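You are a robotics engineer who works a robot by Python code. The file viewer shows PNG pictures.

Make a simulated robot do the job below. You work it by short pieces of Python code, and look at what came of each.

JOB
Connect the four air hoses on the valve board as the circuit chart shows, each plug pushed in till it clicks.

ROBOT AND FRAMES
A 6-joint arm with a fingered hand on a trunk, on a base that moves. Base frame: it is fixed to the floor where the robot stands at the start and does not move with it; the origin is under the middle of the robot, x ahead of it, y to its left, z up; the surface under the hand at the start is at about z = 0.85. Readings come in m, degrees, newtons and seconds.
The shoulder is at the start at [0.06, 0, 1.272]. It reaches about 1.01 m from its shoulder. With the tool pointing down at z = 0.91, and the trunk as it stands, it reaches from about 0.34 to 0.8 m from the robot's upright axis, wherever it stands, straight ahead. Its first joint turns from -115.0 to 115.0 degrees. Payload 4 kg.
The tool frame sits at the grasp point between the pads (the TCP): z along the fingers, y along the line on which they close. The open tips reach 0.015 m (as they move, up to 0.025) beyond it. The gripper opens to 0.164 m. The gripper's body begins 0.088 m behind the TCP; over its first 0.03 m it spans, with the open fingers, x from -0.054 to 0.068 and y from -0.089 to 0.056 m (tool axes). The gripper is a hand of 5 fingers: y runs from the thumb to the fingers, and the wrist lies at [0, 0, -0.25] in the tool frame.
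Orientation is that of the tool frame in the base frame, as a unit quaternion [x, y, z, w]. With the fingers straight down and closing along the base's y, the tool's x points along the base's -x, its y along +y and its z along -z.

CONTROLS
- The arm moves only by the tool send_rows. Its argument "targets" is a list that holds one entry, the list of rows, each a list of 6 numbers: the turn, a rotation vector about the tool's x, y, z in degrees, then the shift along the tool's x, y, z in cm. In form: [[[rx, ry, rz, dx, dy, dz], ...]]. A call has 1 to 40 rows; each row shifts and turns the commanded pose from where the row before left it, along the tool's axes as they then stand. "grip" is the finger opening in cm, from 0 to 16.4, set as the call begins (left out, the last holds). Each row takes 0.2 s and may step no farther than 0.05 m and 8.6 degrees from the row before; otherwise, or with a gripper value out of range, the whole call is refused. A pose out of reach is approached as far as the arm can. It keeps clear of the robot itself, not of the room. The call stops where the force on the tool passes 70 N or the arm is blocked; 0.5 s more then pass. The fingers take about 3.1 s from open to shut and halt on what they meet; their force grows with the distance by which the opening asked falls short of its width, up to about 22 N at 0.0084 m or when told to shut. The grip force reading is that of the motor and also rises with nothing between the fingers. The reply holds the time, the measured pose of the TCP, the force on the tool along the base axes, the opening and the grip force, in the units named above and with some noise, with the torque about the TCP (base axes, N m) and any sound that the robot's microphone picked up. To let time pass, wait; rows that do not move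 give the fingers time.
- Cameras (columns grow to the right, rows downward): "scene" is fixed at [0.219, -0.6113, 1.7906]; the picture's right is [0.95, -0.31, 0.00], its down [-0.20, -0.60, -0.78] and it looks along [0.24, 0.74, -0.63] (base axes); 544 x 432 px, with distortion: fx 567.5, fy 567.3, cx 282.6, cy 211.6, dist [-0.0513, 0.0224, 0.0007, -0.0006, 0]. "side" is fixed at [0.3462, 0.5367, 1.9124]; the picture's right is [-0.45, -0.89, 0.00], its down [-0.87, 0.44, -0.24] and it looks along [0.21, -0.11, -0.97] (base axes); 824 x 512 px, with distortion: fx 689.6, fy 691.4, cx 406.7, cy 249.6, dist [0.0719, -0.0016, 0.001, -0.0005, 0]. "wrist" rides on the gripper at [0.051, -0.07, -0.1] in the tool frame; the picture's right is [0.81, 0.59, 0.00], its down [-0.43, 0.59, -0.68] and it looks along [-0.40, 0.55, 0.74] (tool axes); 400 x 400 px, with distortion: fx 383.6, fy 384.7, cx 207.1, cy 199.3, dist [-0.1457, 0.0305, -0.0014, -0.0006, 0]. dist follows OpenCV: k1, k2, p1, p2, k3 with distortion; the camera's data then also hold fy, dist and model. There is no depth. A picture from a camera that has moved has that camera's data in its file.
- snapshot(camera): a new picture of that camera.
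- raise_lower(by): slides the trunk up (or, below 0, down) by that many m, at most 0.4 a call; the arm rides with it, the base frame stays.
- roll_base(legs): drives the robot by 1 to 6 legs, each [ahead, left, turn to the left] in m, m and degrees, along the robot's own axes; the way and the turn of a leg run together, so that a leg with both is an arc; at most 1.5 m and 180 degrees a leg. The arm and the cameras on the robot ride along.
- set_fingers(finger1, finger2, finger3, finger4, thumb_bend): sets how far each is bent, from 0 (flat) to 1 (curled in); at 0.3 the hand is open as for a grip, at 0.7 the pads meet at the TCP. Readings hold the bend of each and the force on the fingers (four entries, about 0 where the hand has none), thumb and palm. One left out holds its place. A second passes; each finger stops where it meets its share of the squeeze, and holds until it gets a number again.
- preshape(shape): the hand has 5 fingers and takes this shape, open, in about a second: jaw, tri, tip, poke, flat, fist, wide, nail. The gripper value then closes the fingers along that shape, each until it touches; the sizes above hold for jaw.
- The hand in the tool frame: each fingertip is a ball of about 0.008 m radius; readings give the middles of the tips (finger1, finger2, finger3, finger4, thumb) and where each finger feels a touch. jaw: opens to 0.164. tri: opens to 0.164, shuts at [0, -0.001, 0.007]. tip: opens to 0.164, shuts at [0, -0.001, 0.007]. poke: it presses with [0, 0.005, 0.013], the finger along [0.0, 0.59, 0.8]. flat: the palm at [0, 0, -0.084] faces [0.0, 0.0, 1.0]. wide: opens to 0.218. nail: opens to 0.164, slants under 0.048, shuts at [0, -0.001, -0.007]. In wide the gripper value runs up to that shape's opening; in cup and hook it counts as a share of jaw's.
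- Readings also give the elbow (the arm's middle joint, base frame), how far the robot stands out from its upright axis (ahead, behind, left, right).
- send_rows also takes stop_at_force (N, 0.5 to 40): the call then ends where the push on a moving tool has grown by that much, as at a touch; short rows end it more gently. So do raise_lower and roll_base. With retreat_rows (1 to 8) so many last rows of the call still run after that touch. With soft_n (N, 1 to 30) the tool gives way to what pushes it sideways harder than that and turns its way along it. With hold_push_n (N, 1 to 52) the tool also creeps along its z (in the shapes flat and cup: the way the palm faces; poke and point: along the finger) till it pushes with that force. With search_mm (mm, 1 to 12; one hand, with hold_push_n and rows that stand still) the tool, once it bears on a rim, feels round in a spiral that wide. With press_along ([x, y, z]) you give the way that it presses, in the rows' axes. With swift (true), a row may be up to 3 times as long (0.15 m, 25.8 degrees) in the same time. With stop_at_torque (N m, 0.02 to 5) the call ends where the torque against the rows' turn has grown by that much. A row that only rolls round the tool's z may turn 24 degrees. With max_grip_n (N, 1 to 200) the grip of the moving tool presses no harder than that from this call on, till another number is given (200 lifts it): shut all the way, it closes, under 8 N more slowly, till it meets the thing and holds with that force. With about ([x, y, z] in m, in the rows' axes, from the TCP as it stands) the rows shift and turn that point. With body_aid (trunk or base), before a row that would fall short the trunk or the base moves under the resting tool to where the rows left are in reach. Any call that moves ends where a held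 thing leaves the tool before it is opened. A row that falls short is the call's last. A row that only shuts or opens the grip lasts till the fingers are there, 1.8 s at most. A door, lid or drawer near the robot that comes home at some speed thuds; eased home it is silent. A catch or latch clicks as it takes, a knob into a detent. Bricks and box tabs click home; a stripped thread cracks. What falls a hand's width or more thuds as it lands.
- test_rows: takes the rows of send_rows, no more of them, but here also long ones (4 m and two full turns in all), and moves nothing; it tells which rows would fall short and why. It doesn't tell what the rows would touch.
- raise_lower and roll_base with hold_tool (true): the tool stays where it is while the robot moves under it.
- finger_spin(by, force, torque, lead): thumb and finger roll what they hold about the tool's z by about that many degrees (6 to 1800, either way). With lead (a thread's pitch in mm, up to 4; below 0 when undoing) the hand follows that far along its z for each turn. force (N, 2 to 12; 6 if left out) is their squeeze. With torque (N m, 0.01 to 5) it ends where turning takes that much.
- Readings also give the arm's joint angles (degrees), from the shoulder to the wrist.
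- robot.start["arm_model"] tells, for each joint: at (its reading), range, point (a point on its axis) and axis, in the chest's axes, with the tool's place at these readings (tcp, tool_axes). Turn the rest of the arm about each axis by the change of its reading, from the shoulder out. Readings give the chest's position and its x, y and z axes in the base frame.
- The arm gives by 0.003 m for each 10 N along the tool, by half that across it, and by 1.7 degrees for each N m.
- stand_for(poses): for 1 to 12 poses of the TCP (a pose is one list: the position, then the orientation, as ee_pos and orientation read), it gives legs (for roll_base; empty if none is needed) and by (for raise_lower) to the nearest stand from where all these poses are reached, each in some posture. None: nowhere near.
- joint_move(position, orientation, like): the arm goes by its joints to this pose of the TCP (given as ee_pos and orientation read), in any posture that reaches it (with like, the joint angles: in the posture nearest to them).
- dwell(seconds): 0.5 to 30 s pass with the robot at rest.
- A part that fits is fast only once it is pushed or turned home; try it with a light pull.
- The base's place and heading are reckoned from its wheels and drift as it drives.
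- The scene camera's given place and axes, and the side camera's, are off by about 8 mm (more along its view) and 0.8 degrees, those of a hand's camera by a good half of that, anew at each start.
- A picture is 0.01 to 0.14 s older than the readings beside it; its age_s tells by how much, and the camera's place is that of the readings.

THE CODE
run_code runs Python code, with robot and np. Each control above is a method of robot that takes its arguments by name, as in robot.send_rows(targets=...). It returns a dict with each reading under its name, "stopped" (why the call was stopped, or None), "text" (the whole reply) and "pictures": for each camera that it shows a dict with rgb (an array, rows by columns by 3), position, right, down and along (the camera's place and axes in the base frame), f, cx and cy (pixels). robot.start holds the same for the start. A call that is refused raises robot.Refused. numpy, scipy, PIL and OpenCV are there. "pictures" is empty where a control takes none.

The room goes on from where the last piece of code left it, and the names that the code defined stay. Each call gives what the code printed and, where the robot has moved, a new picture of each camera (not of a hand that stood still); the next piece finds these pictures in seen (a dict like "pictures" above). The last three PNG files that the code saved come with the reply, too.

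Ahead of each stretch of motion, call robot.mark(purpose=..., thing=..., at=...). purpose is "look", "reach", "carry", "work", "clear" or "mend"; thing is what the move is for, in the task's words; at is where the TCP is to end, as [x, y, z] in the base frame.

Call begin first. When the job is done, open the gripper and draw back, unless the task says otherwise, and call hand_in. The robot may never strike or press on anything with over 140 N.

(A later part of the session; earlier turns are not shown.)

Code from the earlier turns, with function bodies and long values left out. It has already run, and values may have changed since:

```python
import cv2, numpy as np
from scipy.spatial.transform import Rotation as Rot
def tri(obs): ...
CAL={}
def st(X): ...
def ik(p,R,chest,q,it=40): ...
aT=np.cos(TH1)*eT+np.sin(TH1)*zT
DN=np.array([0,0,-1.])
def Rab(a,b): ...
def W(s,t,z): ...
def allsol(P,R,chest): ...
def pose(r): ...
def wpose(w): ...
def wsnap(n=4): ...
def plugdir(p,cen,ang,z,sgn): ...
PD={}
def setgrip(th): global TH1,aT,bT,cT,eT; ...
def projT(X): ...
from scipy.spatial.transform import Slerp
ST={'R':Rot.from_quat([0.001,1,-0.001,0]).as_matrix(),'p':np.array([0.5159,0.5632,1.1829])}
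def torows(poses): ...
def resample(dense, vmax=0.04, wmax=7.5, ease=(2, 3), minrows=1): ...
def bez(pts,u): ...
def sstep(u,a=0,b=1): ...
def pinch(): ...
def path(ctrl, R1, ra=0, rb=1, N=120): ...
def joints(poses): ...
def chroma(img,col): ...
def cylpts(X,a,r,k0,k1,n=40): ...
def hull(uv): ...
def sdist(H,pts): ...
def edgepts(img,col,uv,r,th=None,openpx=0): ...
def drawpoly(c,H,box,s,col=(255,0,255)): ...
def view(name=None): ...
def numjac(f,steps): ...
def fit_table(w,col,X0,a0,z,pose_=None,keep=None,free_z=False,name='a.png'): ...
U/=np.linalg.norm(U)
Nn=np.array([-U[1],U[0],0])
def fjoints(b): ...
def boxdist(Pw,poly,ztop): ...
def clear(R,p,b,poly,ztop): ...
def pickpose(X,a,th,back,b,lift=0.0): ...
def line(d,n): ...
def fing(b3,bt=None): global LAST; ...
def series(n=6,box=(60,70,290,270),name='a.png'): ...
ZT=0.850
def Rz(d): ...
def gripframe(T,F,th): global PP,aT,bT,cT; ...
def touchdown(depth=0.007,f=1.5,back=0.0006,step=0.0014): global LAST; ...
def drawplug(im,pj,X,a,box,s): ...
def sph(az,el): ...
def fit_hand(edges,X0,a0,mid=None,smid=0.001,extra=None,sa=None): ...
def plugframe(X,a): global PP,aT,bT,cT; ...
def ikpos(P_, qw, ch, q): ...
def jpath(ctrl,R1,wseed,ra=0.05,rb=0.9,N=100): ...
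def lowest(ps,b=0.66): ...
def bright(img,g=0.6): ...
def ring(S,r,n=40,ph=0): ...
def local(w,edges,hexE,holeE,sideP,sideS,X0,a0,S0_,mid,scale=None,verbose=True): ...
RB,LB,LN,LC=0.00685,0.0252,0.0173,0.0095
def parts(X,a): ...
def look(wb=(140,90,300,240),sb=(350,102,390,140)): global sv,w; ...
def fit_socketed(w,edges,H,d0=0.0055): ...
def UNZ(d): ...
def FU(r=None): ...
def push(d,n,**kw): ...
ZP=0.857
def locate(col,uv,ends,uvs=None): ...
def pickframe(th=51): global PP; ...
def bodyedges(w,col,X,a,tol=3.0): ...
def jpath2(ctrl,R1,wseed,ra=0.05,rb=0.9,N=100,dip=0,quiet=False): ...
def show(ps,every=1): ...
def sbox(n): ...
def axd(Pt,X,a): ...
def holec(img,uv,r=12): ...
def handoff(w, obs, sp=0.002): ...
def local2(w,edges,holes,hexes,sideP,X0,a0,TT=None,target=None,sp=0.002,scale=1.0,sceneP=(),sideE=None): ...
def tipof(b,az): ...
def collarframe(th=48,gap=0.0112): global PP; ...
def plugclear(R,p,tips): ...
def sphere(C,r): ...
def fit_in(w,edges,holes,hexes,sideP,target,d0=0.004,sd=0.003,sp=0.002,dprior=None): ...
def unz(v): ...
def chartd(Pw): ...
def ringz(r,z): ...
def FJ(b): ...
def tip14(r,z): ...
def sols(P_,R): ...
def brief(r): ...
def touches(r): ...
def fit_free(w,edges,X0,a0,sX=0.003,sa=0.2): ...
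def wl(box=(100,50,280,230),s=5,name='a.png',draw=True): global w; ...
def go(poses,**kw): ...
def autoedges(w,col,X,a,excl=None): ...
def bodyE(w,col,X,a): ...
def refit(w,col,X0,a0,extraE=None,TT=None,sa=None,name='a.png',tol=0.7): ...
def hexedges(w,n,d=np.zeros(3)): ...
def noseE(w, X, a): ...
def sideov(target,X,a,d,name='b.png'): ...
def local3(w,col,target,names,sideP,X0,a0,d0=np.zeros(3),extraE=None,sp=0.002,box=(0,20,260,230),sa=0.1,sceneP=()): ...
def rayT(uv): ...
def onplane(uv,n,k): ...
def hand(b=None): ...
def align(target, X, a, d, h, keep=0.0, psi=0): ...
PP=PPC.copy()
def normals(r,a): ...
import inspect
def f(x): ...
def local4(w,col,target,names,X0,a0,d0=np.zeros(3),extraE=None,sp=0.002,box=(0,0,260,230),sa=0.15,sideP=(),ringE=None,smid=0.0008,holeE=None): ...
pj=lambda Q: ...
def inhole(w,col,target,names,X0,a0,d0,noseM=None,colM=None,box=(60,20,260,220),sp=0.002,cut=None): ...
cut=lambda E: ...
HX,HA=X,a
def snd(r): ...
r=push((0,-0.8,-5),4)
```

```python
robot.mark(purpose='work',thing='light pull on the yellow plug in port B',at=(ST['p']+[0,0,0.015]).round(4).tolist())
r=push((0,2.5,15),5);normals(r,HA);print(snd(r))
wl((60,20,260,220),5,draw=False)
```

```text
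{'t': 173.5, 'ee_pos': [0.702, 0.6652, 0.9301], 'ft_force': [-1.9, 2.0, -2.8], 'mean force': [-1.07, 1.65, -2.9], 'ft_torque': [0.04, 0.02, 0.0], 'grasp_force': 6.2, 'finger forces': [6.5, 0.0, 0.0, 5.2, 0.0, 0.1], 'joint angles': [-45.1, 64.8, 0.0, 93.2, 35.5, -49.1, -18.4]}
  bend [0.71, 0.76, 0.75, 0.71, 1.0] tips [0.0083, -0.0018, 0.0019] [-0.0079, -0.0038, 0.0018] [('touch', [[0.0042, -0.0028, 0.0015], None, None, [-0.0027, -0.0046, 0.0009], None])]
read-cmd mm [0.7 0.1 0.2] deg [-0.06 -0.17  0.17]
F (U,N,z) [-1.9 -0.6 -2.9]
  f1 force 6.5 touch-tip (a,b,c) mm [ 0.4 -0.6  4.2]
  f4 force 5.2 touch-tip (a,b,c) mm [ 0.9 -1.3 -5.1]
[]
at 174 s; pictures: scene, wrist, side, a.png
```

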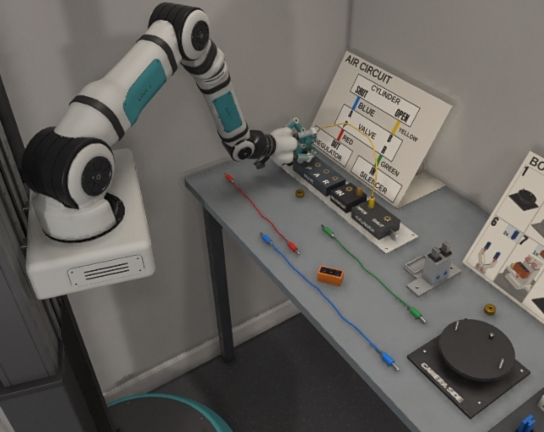

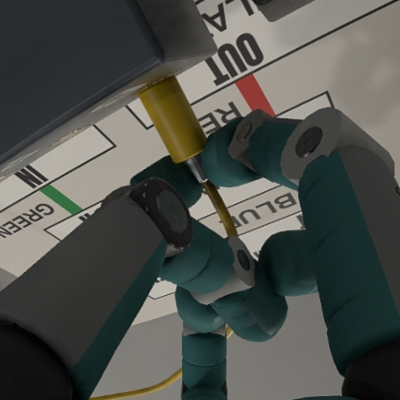

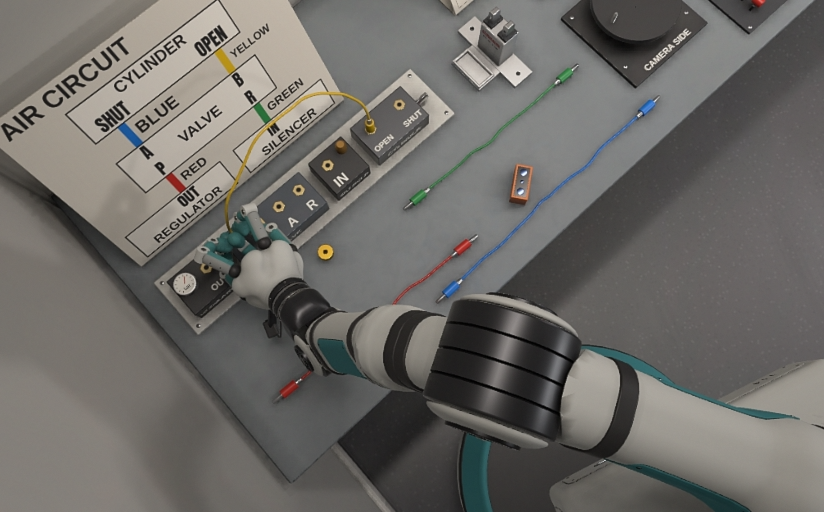

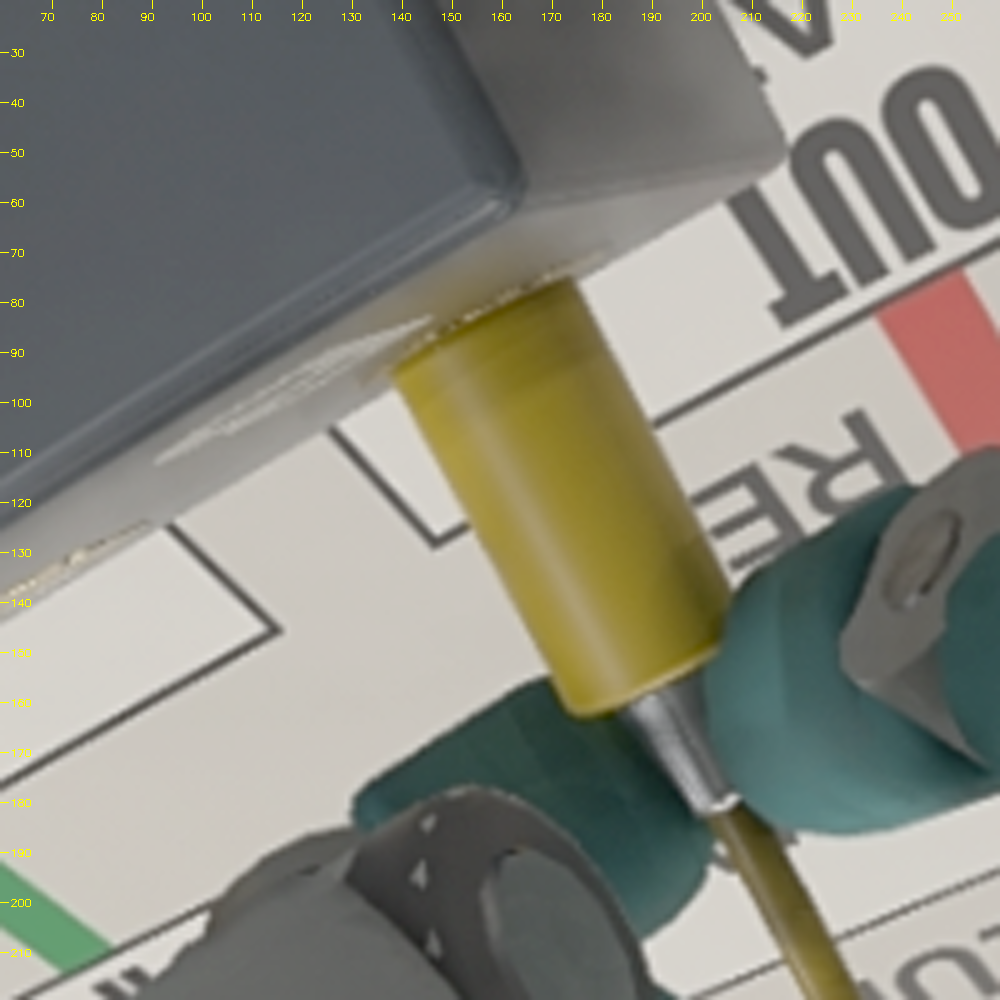

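```python
print({k:(st(v)[0].round(3),np.round([PD[k]@U,PD[k]@Nn],2)) for k,v in CAL['X'].items() if k in PD})
PPO=np.array([0,-0.003,0.007]);TH=23
def pickpose(X,a,h=0.0,th=None,back=0.0063):
    plugframe(PPO,sph(np.radians(-90),np.radians(TH if th is None else th)))
    a=np.array([a[0],a[1],0]);a/=np.linalg.norm(a);P_=X-a*(LB/2+back);P_[2]=ZT+0.008+h
    return P_,Rab(a,DN)
P1,R1=pickpose(CAL['X']['redR'].copy(),PD['redR'],0.022)
print(sols(P1,R1))
p=pinch()
dense=jpath2([p-0.07*Nn+[0,0,0.015],p-0.12*Nn+0.05*U+[0,0,0.07],P1+[0,0,0.09],P1],R1,[-46,41,-29],ra=0.15,rb=0.9)
ps=resample(dense,vmax=0.04,wmax=7.5);show(ps)
print([ (p_+R_@CAL['Cm'])[2].round(3) for R_,p_ in ps])
```

```text
{'bluL': (array([ 0.253, -0.27 ]), array([-1.  ,  0.02])), 'bluR': (array([ 0.693, -0.265]), array([1.  , 0.03])), 'grnL': (array([ 0.317, -0.127]), array([-1.  ,  0.06])), 'grnR': (array([ 0.637, -0.135]), array([ 1.  , -0.05])), 'redL': (array([-0.027, -0.216]), array([-1.  ,  0.05])), 'redR': (array([ 0.313, -0.233]), array([ 1.  , -0.06])), 'yelL': (array([ 0.061, -0.112]), array([-0.99,  0.12])), 'yelR': (array([ 0.518, -0.163]), array([ 0.99, -0.13]))}
[[-31, 49, 109, 141, -37, 143], [-31, 49, 109, -39, 37, -37]]
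q0 [-45.  65.  93.  36. -49. -19.] q1 [-31.  49. 109. -39.  37. -37.] turn 117.0 direct 115.0
0 [ 0.063 -0.007] 0.928 a [ 0.09 -0.   -1.  ] z [-0.    0.92 -0.4 ] 0.03 [-45.  64.  95.  36. -49. -19.]
1 [ 0.069 -0.03 ] 0.936 a [ 0.11 -0.03 -0.99] z [-0.01  0.91 -0.42] 0.04 [-46.  60. 101.  36. -49. -19.]
2 [ 0.08  -0.053] 0.944 a [ 0.15 -0.11 -0.98] z [-0.05  0.86 -0.5 ] 0.058 [-44.  54. 107.  32. -44. -20.]
3 [ 0.092 -0.07 ] 0.951 a [ 0.2  -0.18 -0.96] z [-0.09  0.81 -0.58] 0.074 [-42.  50. 112.  26. -38. -21.]
4 [ 0.105 -0.086] 0.956 a [ 0.26 -0.24 -0.93] z [-0.13  0.75 -0.65] 0.089 [-40.  46. 115.  21. -31. -23.]
5 [ 0.119 -0.1  ] 0.959 a [ 0.33 -0.29 -0.9 ] z [-0.15  0.69 -0.71] 0.098 [-37.  42. 117.  15. -24. -24.]
6 [ 0.134 -0.114] 0.962 a [ 0.41 -0.32 -0.85] z [-0.16  0.62 -0.77] 0.1 [-35.  39. 119.   9. -18. -26.]
7 [ 0.15  -0.128] 0.963 a [ 0.49 -0.34 -0.8 ] z [-0.15  0.55 -0.82] 0.101 [-33.  37. 119.   3. -11. -27.]
8 [ 0.165 -0.14 ] 0.963 a [ 0.57 -0.35 -0.74] z [-0.14  0.49 -0.86] 0.102 [-32.  36. 119.  -2.  -5. -28.]
9 [ 0.18  -0.152] 0.962 a [ 0.65 -0.35 -0.67] z [-0.11  0.42 -0.9 ] 0.101 [-31.  35. 119.  -6.   1. -31.]
10 [ 0.194 -0.163] 0.96 a [ 0.73 -0.33 -0.6 ] z [-0.06  0.36 -0.93] 0.099 [-30.  34. 118. -12.   6. -31.]
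11 [ 0.209 -0.173] 0.957 a [ 0.8  -0.31 -0.52] z [-0.01  0.3  -0.95] 0.096 [-30.  34. 118. -17.  11. -32.]
12 [ 0.223 -0.184] 0.953 a [ 0.86 -0.28 -0.43] z [ 0.05  0.24 -0.97] 0.093 [-30.  35. 117. -21.  16. -33.]
13 [ 0.237 -0.193] 0.948 a [ 0.91 -0.24 -0.34] z [ 0.11  0.19 -0.98] 0.088 [-30.  36. 116. -25.  21. -34.]
14 [ 0.25  -0.203] 0.942 a [ 0.95 -0.19 -0.25] z [ 0.18  0.14 -0.97] 0.082 [-30.  37. 115. -29.  26. -35.]
15 [ 0.264 -0.212] 0.933 a [ 0.98 -0.14 -0.16] z [ 0.26  0.09 -0.96] 0.075 [-31.  39. 114. -33.  30. -36.]
16 [ 0.277 -0.221] 0.922 a [ 0.99 -0.08 -0.07] z [ 0.33  0.05 -0.94] 0.064 [-32.  42. 112. -37.  34. -37.]
17 [ 0.287 -0.228] 0.907 a [ 1.   -0.05 -0.01] z [ 0.38  0.01 -0.92] 0.05 [-32.  45. 111. -39.  37. -37.]
18 [ 0.293 -0.231] 0.89 a [ 1.   -0.06 -0.  ] z [ 0.39 -0.02 -0.92] 0.033 [-31.  48. 110. -39.  37. -37.]
19 [ 0.294 -0.232] 0.88 a [ 1.   -0.06 -0.  ] z [ 0.39 -0.03 -0.92] 0.024 [-31.  49. 109. -39.  37. -37.]
[np.float64(0.907), np.float64(0.918), np.float64(0.937), np.float64(0.954), np.float64(0.969), np.float64(0.983), np.float64(0.995), np.float64(1.006), np.float64(1.016), np.float64(1.025), np.float64(1.032), np.float64(1.038), np.float64(1.043), np.float64(1.047), np.float64(1.048), np.float64(1.046), np.float64(1.041), np.float64(1.03), np.float64(1.014), np.float64(1.005)]
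at 174 s; pictures: none, as the robot has not moved
```

```python
robot.mark(purpose='clear',thing='yellow hose plug in port B',at=ps[2][1].round(4).tolist())
r=robot.set_fingers(finger1=0.652,finger4=0.652);LAST=r;brief(r);print(FU(r))
assert max(r['finger forces'])<1.0 and r['fingertips'][0][0]>0.014 and r['fingertips'][3][0]<-0.014
robot.mark(purpose='reach',thing='red hose plug (right end)',at=ps[-1][1].round(4).tolist())
r=go(ps,max_grip_n=10)
w=view()
Xr,ar=fit_table(w,'red',CAL['X']['redR'],PD['redR'],ZP);print(unz(Xr-CAL['X']['redR']))
```

```text
{'t': 174.6, 'ee_pos': [0.7026, 0.6659, 0.9308], 'ft_force': [-0.6, 0.2, -0.1], 'mean force': [-0.22, 0.33, -0.69], 'ft_torque': [-0.03, -0.01, -0.01], 'grasp_force': 0.0, 'finger forces': [0.0, 0.1, 0.0, 0.1, 0.1, 0.0], 'joint angles': [-45.1, 64.7, 0.0, 93.2, 35.6, -49.0, -18.5]}
  bend [0.66, 0.76, 0.75, 0.66, 1.0] tips [0.017, -0.0049, 0.0053] [-0.0173, -0.0065, 0.005] []
[-0.4 -0.1 -0.7]
{'t': 179.1, 'ee_pos': [0.5466, 0.3818, 0.8843], 'ft_force': [0.6, 0.3, 0.8], 'ft_torque': [-0.03, -0.01, -0.01], 'grasp_force': 0.0, 'finger forces': [0.0, 0.0, 0.0, 0.0, 0.1, 0.1], 'joint angles': [-31.1, 48.7, 0.0, 108.6, -38.7, 36.2, -37.9]}
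  bend [0.65, 0.76, 0.75, 0.65, 1.0] tips [0.0166, -0.0048, 0.0059] [-0.0173, -0.0044, 0.0076] []
read-cmd mm [ 4.4 -1.3 -1. ] deg [ 0.15 -0.14  0.36]
fit [0.5415 0.3598 0.857 ] head -77.0 res 0.51 89
[-2.2 -5.6 -2.5]
at 179 s; pictures: scene, wrist, side, a.png
```

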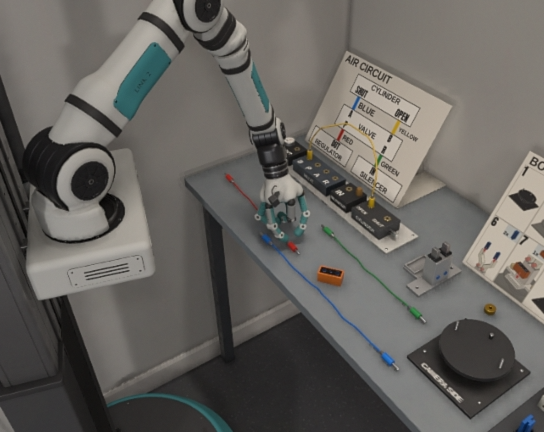

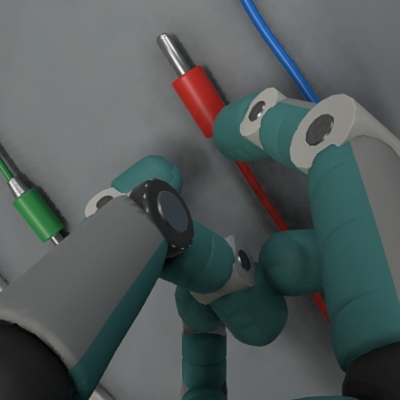

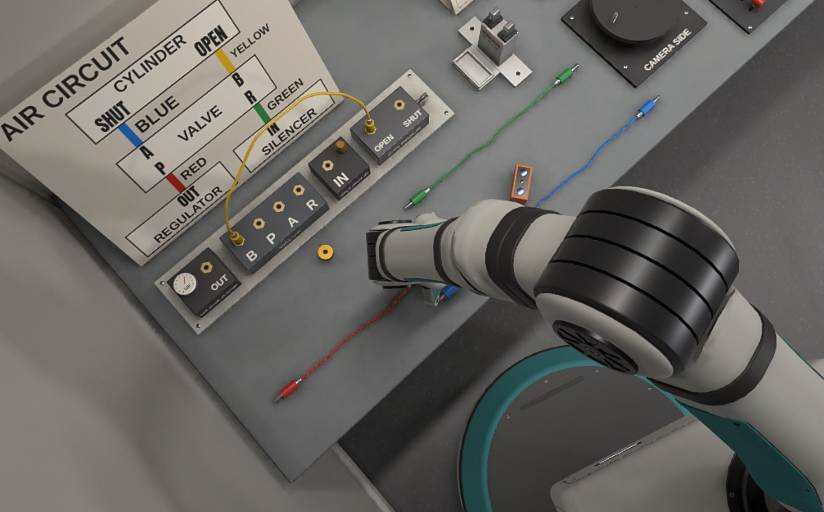

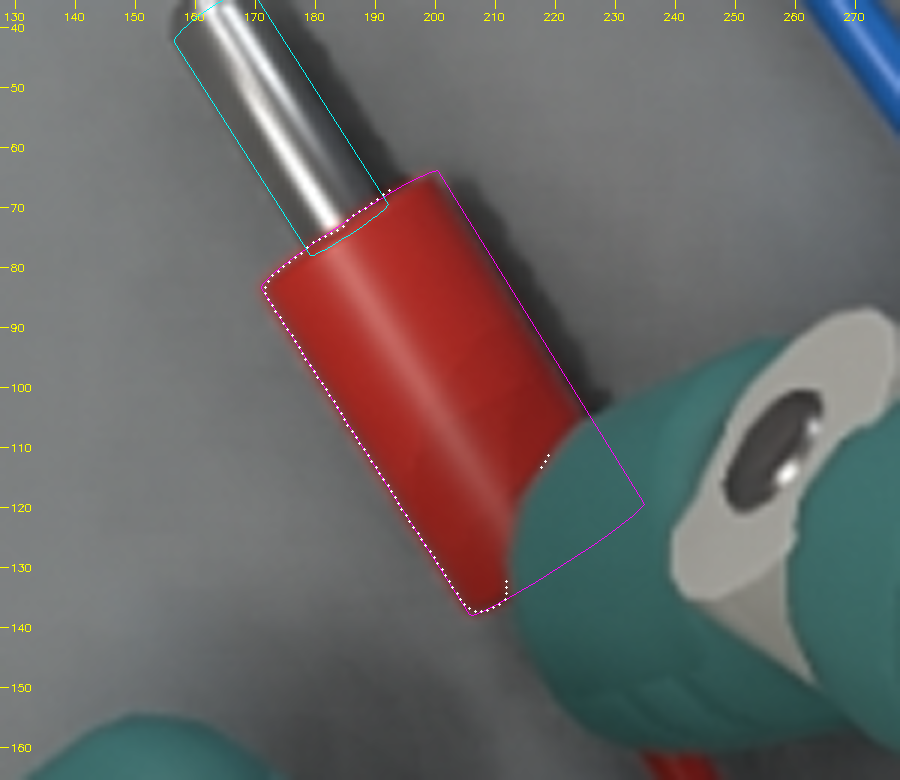

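```python
kp=lambda E:~((E[:,0]>210)&(E[:,1]>104))
Xr,ar=fit_table(w,'red',Xr,ar,ZP,keep=kp);print(unz(Xr-CAL['X']['redR']))
X2,a2=fit_table(w,'red',Xr,ar,ZP,keep=kp,free_z=True,name=None);print(unz(X2-Xr))
R_,p_=pose(LAST);X3,a3=fit_table(w,'red',Xr,ar,ZP,pose_=(w['est'][0],p_),keep=kp,name=None);print('in read frame',unz(X3-CAL['X']['redR']),'rel. to hand',unz((X3-p_)-(Xr-ST['p'])))
# green plug as a second check
Xg,ag=fit_table(w,'green',CAL['X']['grnL']+(Xr-CAL['X']['redR']),PD['grnL'],ZP,name='b.png');print(unz(Xg-CAL['X']['grnL']))
```

```text
fit [0.5416 0.3599 0.857 ] head -76.3 res 0.39 127
[-2.2 -5.5 -2.5]
fit [0.5428 0.3599 0.8535] head -76.8 res 0.18 127
[ 0.4  1.1 -3.5]
fit [0.5461 0.3587 0.857 ] head -76.7 res 0.16 71
in read frame [ 0.2 -1.5 -2.5] rel. to hand [-0.1  0.1  1. ]
fit [0.6447 0.3845 0.857 ] head 104.3 res 0.34 124
[-0.8 -6.3 -2.6]
at 179 s; pictures: a.png, b.png
```

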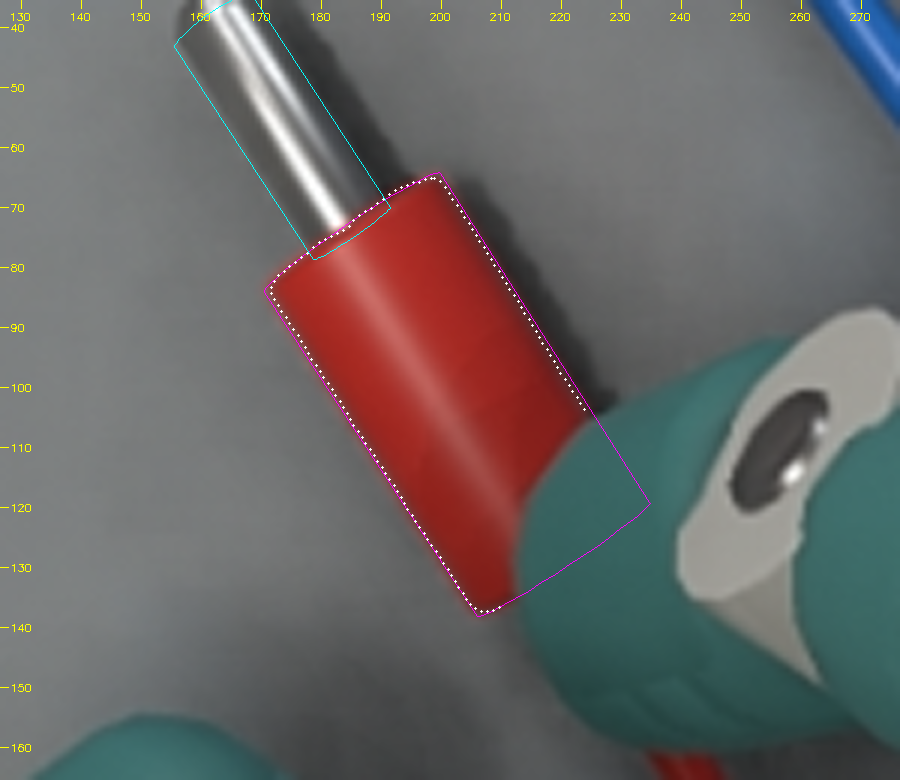

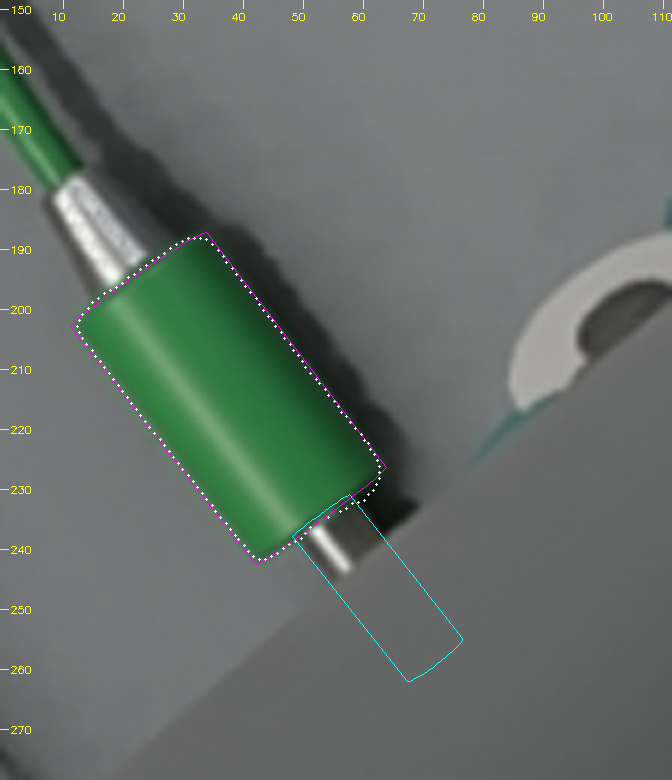

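```python
P1,R1=pickpose(Xr.copy(),ar,0.005)
ps=resample(path([P1+[0,0,0.008],P1],R1),vmax=0.008,wmax=4,ease=(1,1));print(len(ps))
robot.mark(purpose='reach',thing='red hose plug (right end)',at=ps[-1][1].round(4).tolist())
r=go(ps);w=view()
Xr2,ar2=fit_table(w,'red',Xr,ar,ZP);print(unz(Xr2-Xr))
def tipsW():
    T=np.array(LAST['fingertips'])[[0,3]];return ST['p']+T@ST['R'].T
def relp(X,a):
    T=tipsW();c=np.cross([0,0,1],a)
    for k,t in zip(('f1','f4'),T): print(k,'behind ledge %.1f side %.1f z %.1f'%(((X-t)@a-LB/2)*1e3,(t-X)@c*1e3,(t[2]-ZT)*1e3))
    t=pinch();print('PP behind ledge %.1f side %.1f z %.1f'%(((X-t)@a-LB/2)*1e3,(t-X)@c*1e3,(t[2]-ZT)*1e3))
relp(Xr2,ar2)
```

```text
4
{'t': 180.4, 'ee_pos': [0.5389, 0.3842, 0.8691], 'ft_force': [-0.6, -0.5, -0.3], 'ft_torque': [0.0, 0.03, -0.04], 'grasp_force': 0.0, 'finger forces': [0.0, 0.0, 0.0, 0.1, 0.1, 0.0], 'joint angles': [-31.8, 50.8, 0.0, 108.8, -40.7, 34.7, -35.7]}
  bend [0.65, 0.76, 0.75, 0.65, 1.0] tips [0.0166, -0.0048, 0.0059] [-0.0173, -0.0044, 0.0076] []
read-cmd mm [3.  0.6 0.8] deg [-0.02  0.16  0.32]
fit [0.5429 0.3597 0.857 ] head -76.9 res 0.45 185
[ 0.5  1.1 -0. ]
f1 behind ledge 5.4 side -18.0 z 14.7
f4 behind ledge 5.5 side 15.9 z 13.0
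PP behind ledge 6.8 side -1.4 z 13.0
at 180 s; pictures: scene, wrist, side, a.png
```

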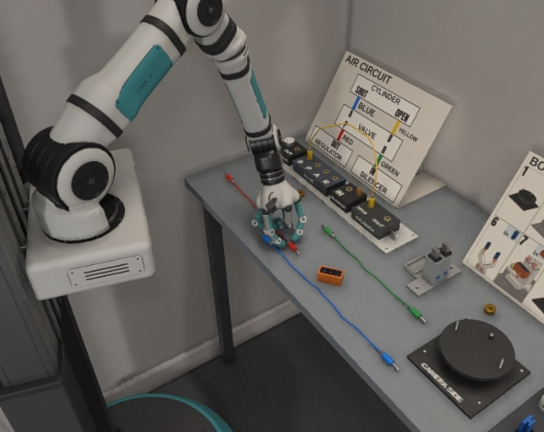

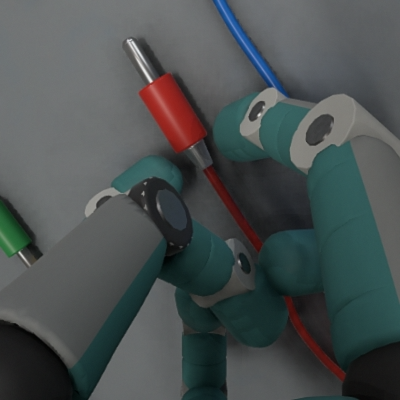

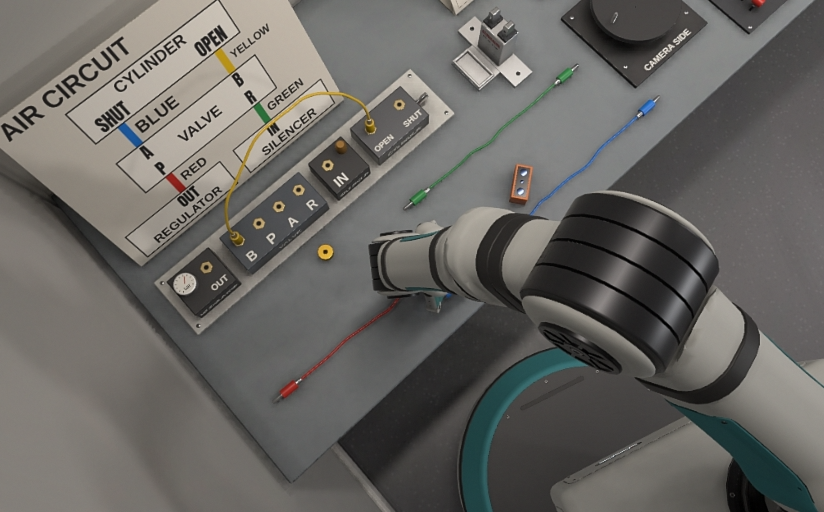

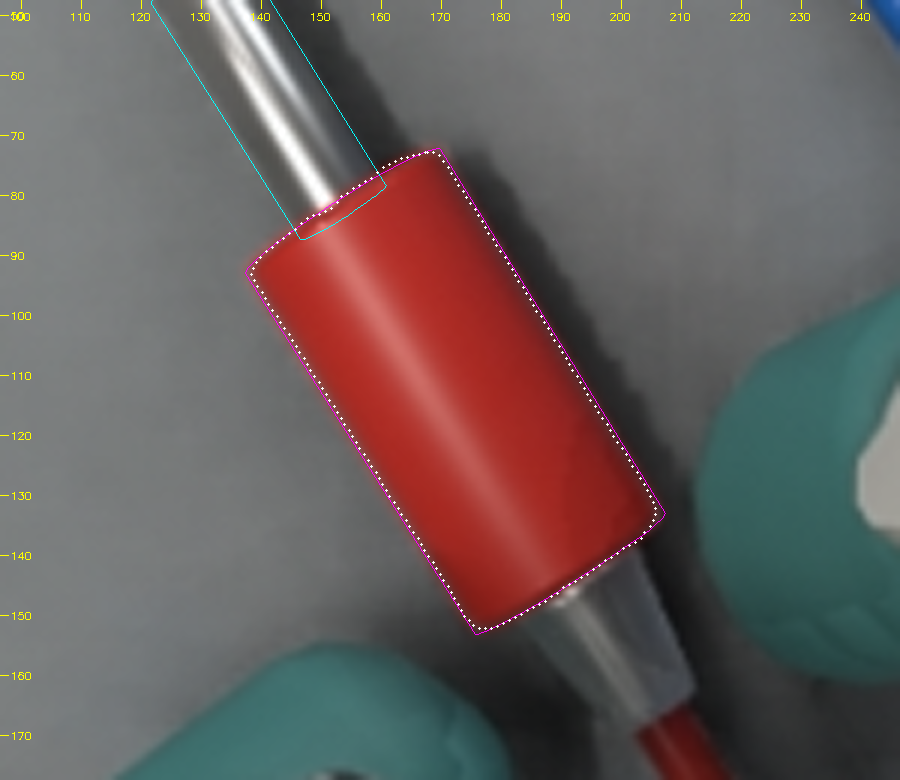

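```python
def settle(X,a,back=0.0063,depth=0.010,f=1.5,up=0.0005,step=0.0014):
    # slide over the collar on the first rows, go on down to a light touch, ease back
    global LAST
    P1,R1=pickpose(X.copy(),a,0,back=back);R0c,p0c=ST['R'].copy(),ST['p'].copy();pb=pose(LAST)[1]
    p1=P1-R1@PP;dxy=np.r_[(p1-p0c)[:2],0];n=int(np.ceil(depth/step));sl=Slerp([0,1],Rot.from_matrix(np.array([R0c,R1])))
    ps=[(sl(min(1,(i+1)/2)).as_matrix(),p0c+dxy*min(1,(i+1)/2)+[0,0,-depth*(i+1)/n]) for i in range(n)];ps.append((R1,ps[-1][1]+[0,0,up]))
    r=robot.send_rows(targets=[torows(ps)],stop_at_force=f,retreat_rows=1);LAST=r;p=pose(r)[1]
    ST['R']=R1;ST['p']=p0c+dxy+[0,0,(p-pb)[2]] if r['stopped'] else ps[-1][1]
    brief(r);print('sank mm',((ST['p']-p0c)*1e3).round(1),'pinch z',((pinch()[2]-ZT)*1e3).round(1));return r
r=settle(Xr2,ar2);w=view()
zz=tipsW()[:,2].min()-0.008+0.00685;print('plug z from the touch',zz)
Xr3,ar3=fit_table(w,'red',Xr2,ar2,ZP);relp(Xr3,ar3)
Xr4,ar4=fit_table(w,'red',Xr2,ar2,zz,name=None);relp(Xr4,ar4);print(LAST['finger forces'],LAST.get('touch'))
```

```text
{'t': 182.8, 'ee_pos': [0.5402, 0.3828, 0.8644], 'ft_force': [-0.5, 0.2, -0.9], 'ft_torque': [-0.02, 0.0, 0.02], 'grasp_force': 0.1, 'finger forces': [0.1, 0.1, 0.0, 0.1, 0.1, 0.0], 'joint angles': [-31.6, 51.5, 0.0, 108.0, -40.5, 34.8, -35.7]}
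  bend [0.65, 0.76, 0.75, 0.65, 1.0] tips [0.0183, -0.0052, 0.0056] [-0.0165, -0.0066, 0.0073] [('a touch in row 6; it went on from row 9', '')]
sank mm [ 1.5 -0.1 -9.5] pinch z 3.5
plug z from the touch 0.8534804806065256
fit [0.5405 0.3596 0.857 ] head -77.1 res 1.63 189
f1 behind ledge 4.4 side -16.0 z 5.6
f4 behind ledge 2.5 side 18.8 z 4.6
PP behind ledge 5.9 side 2.3 z 3.5
fit [0.5417 0.3595 0.8535] head -77.3 res 0.89 189
f1 behind ledge 4.7 side -17.2 z 5.6
f4 behind ledge 2.9 side 17.6 z 4.6
PP behind ledge 6.3 side 1.1 z 3.5
[0.1, 0.1, 0.0, 0.1, 0.1, 0.0] None
at 183 s; pictures: scene, wrist, side, a.png
```

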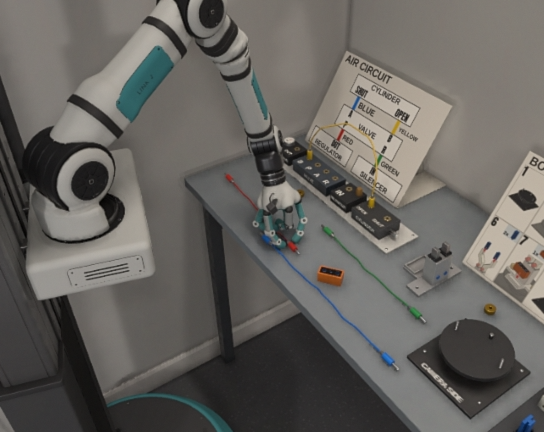

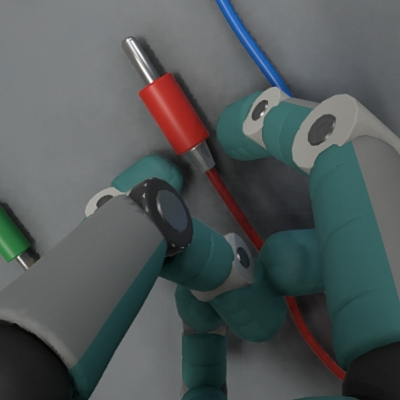

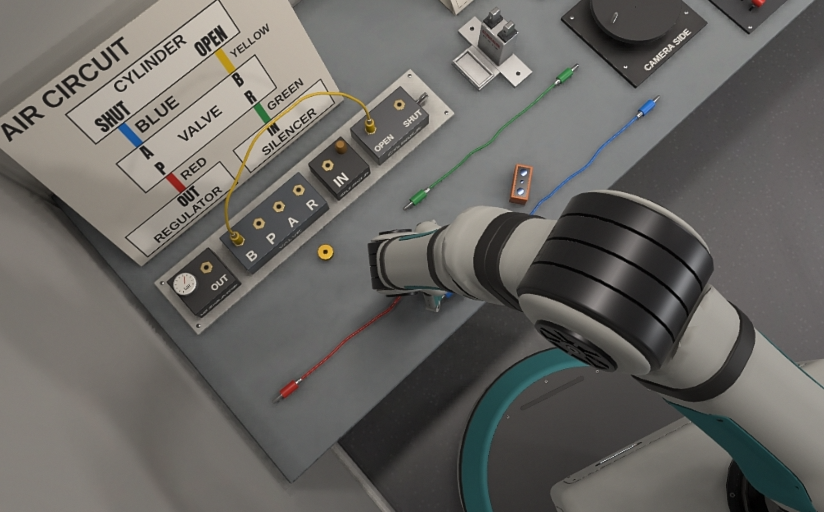

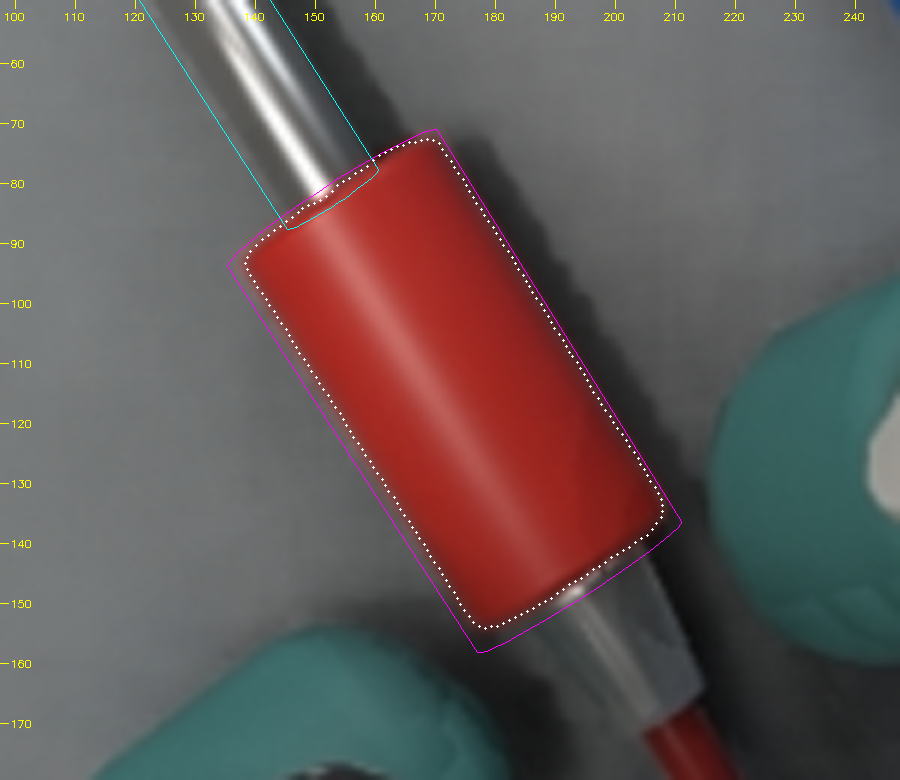

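```python
print(LAST['text'][:300])
ST['p']=ST['p']+[0,0,0.0048];w=view()
Xr3,ar3=fit_table(w,'red',Xr2,ar2,ZP);relp(Xr3,ar3)
X2,a2=fit_table(w,'red',Xr3,ar3,ZP,free_z=True,name=None);relp(X2,a2)
src=inspect.getsource(settle).replace("if r['stopped'] else","if (r['stopped'] or any('a touch' in k for k in r)) else");exec(src)
w0=view();wl((100,40,300,240),5,draw=False,name='b.png')
```

```text
t: 182.8
ee_pos: [0.5402, 0.3828, 0.8644]
orientation: [-0.116, 0.973, -0.199, 0.023]
ft_force: [-0.5, 0.2, -0.9]
ft_torque: [-0.02, 0.0, 0.02]
finger_gap: 0.0442
grasp_force: 0.1
shape: fingers
bend: [0.65, 0.76, 0.75, 0.65, 1.0]
finger forces: [0.1, 0.1, 0.0, 0.1, 0.1, 0.0]
fingertips: [[0.0183, -
fit [0.5421 0.3596 0.857 ] head -77.3 res 0.64 189
f1 behind ledge 4.7 side -17.6 z 10.4
f4 behind ledge 2.9 side 17.2 z 9.4
PP behind ledge 6.3 side 0.6 z 8.3
fit [0.5431 0.3597 0.8545] head -77.2 res 0.43 189
f1 behind ledge 4.7 side -18.6 z 10.4
f4 behind ledge 3.0 side 16.3 z 9.4
PP behind ledge 6.3 side -0.3 z 8.3
at 183 s; pictures: a.png, b.png
```

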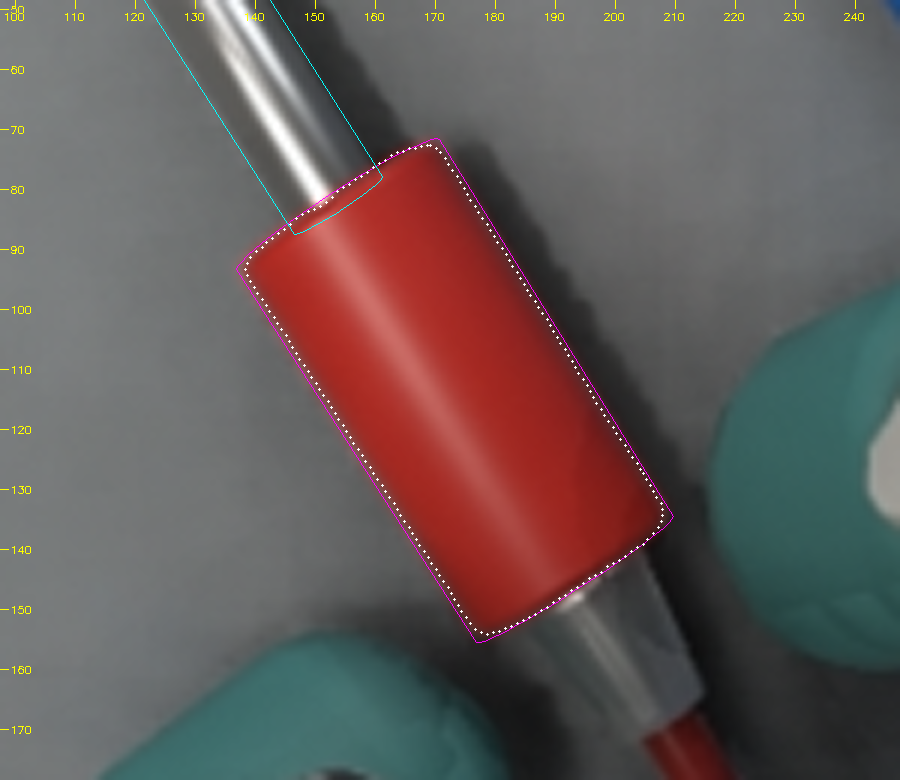

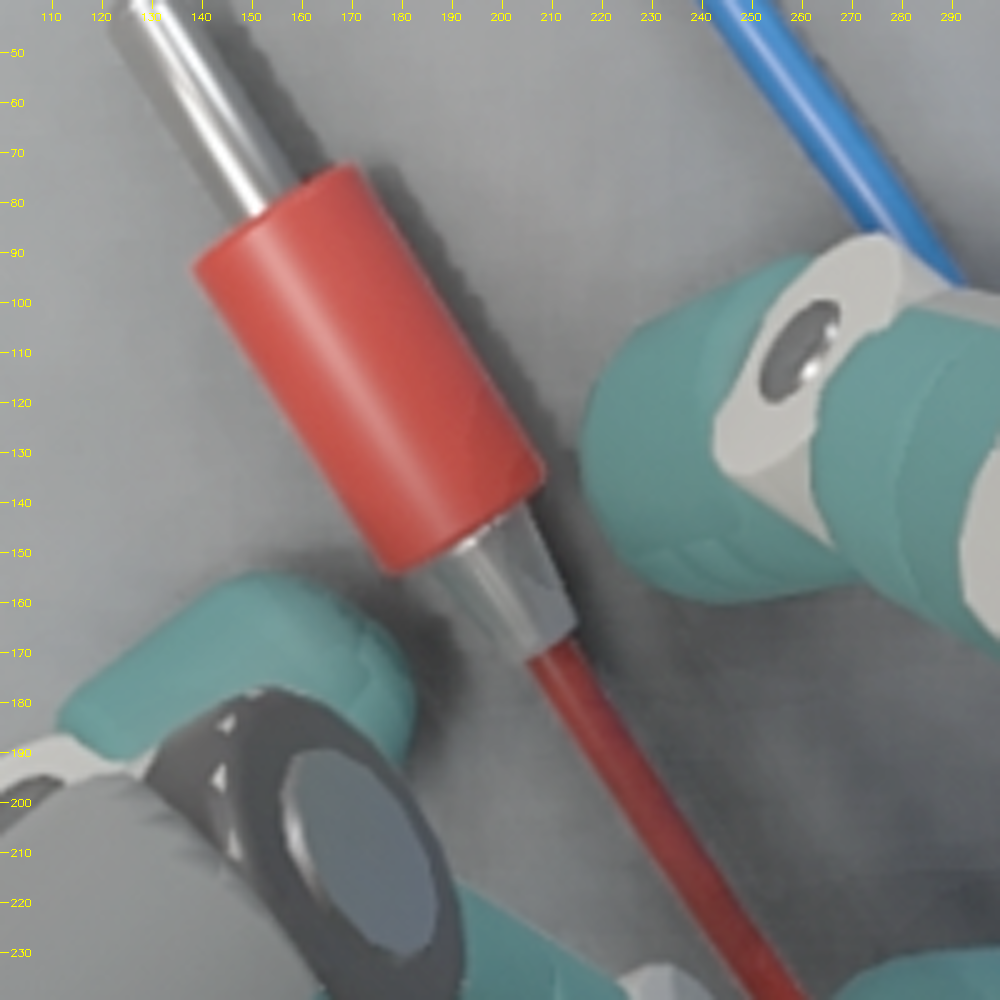

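```python
robot.mark(purpose='reach',thing='red hose plug (right end)',at=(ST['p']+[0,0,-0.001]).round(4).tolist())
r=go(line([0,0,-0.0012],1));print(FU(r))
r=robot.set_fingers(finger1=0.70,finger4=0.70);LAST=r;brief(r);print(FU(r));normals(r,aT)
HA=ST['R'].T@ar3;HX=ST['R'].T@(Xr3-ST['p']);wl((100,40,300,240),5)
```

```text
{'t': 183.5, 'ee_pos': [0.5406, 0.3828, 0.8639], 'ft_force': [0.6, 0.1, 1.3], 'ft_torque': [-0.01, 0.02, 0.0], 'grasp_force': 1.3, 'finger forces': [1.2, 0.1, 0.0, 0.8, 0.0, 0.1], 'joint angles': [-31.6, 51.6, 0.0, 107.9, -40.4, 34.8, -35.7]}
  bend [0.65, 0.76, 0.75, 0.65, 1.0] tips [0.0182, -0.0057, 0.0053] [-0.0163, -0.0057, 0.0059] [('touch', [[0.0181, -0.0007, 0.0152], None, None, [-0.0174, -0.0012, 0.016], None])]
read-cmd mm [ 3.2 -0.7  1.5] deg [-0.12  0.05  0.5 ]
[0.1 0.6 1.3]
{'t': 184.8, 'ee_pos': [0.5405, 0.3826, 0.8647], 'ft_force': [-1.7, -0.7, 4.8], 'mean force': [-0.52, -0.37, 4.08], 'ft_torque': [-0.04, 0.05, -0.02], 'grasp_force': 2.0, 'finger forces': [3.8, 0.0, 0.0, 0.9, 0.0, 0.0], 'joint angles': [-31.6, 51.6, 0.0, 107.8, -40.3, 35.0, -35.9]}
  bend [0.68, 0.76, 0.75, 0.67, 1.0] tips [0.0118, -0.0033, 0.0074] [-0.0146, -0.0038, 0.0056] [('touch', [[0.0125, 0.0013, 0.0158], None, None, [-0.0155, 0.0011, 0.0148], None])]
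[ 0.2 -0.6  4.1]
  f1 force 3.8 touch-tip (a,b,c) mm [-1.   9.5 -0.7]
  f4 force 0.9 touch-tip (a,b,c) mm [-0.9 10.4  0.9]
at 185 s; pictures: scene, wrist, side, a.png
```

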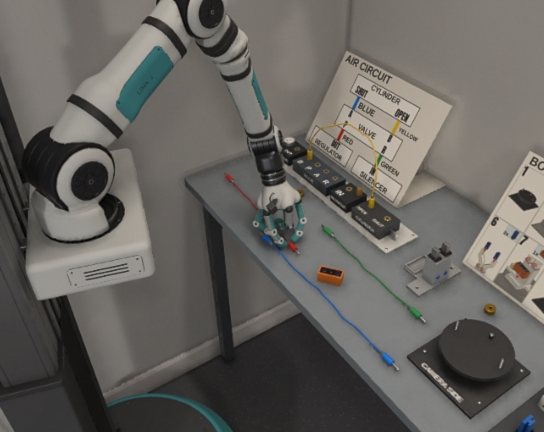

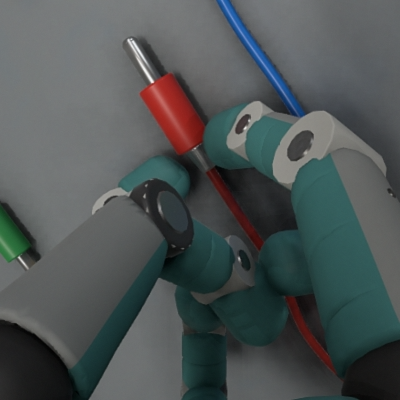

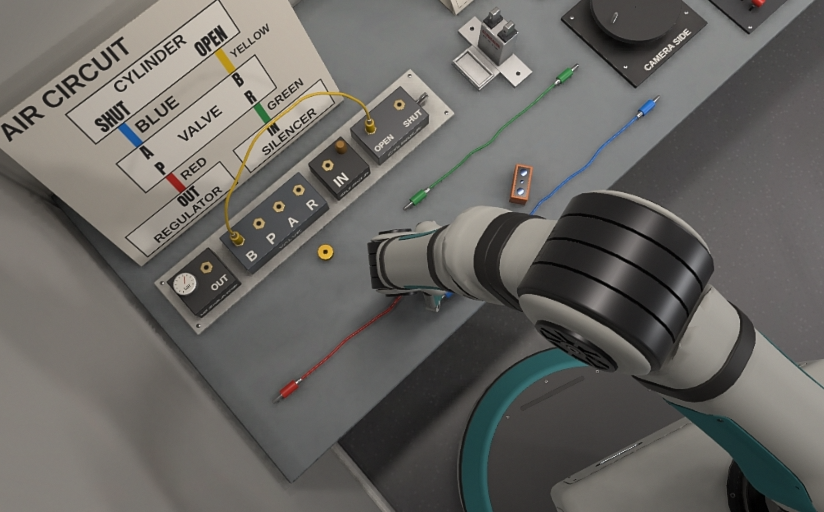

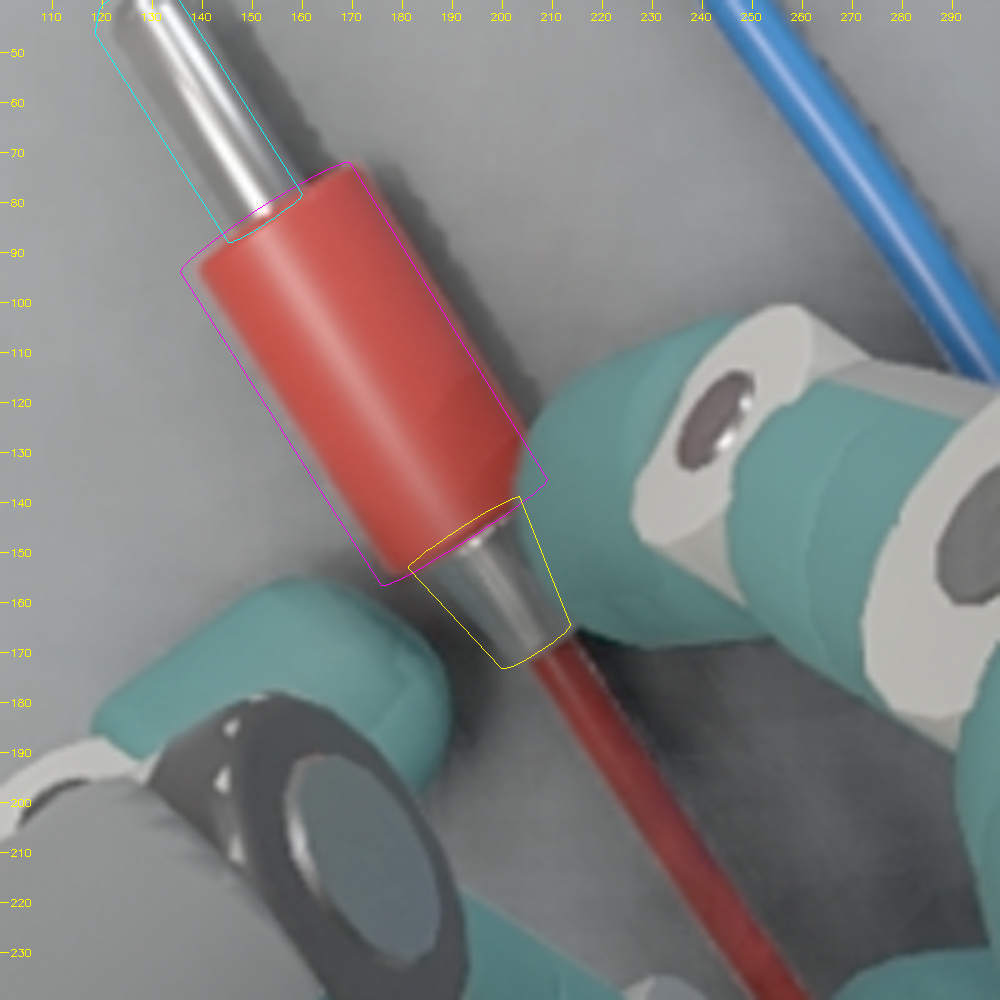

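```python
r=go(line([0,0,0.0016],1));print(FU(r))
r=robot.set_fingers(finger1=0.70,finger4=0.70);LAST=r;brief(r);print(FU(r));normals(r,aT)
wl((100,40,300,240),5)
```

```text
{'t': 185.8, 'stopped': 'stopped in row 1: the held thing left the tool; the commanded pose is now the measured one', 'ee_pos': [0.5399, 0.3828, 0.8648], 'ft_force': [-1.2, -0.7, 0.8], 'ft_torque': [-0.04, -0.02, 0.02], 'grasp_force': 1.1, 'finger forces': [1.5, 0.0, 0.1, 0.0, 0.0, 0.1], 'joint angles': [-31.6, 51.4, 0.0, 108.1, -40.3, 34.9, -35.8]}
  bend [0.68, 0.76, 0.75, 0.67, 1.0] tips [0.0105, -0.0046, 0.0072] [-0.0139, -0.0035, 0.0053] [('touch', [[0.0114, 0.0007, 0.0158], None, None, None, None])]
read-cmd mm [ 2.5 -0.7  1.2] deg [-0.03  0.2   0.6 ]
[ 0.3 -1.3  0.8]
{'t': 187.5, 'ee_pos': [0.5407, 0.3837, 0.8649], 'ft_force': [0.6, 0.7, 3.1], 'mean force': [0.1, 0.05, 2.23], 'ft_torque': [0.0, -0.03, 0.02], 'grasp_force': 1.9, 'finger forces': [0.8, 0.1, 0.0, 2.9, 0.0, 0.0], 'joint angles': [-31.7, 51.3, 0.0, 108.1, -40.4, 34.9, -35.7]}
  bend [0.69, 0.76, 0.75, 0.68, 1.0] tips [0.009, -0.0029, 0.0074] [-0.0102, -0.0031, 0.0085] [('touch', [[0.0016, -0.0027, 0.0101], None, None, [-0.0089, -0.0023, 0.0136], None])]
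[-0.   0.1  2.2]
  f1 force 0.8 touch-tip (a,b,c) mm [0.9 2.6 7.4]
  f4 force 2.9 touch-tip (a,b,c) mm [ 1.3  5.  -1.3]
at 188 s; pictures: scene, wrist, side, a.png
```

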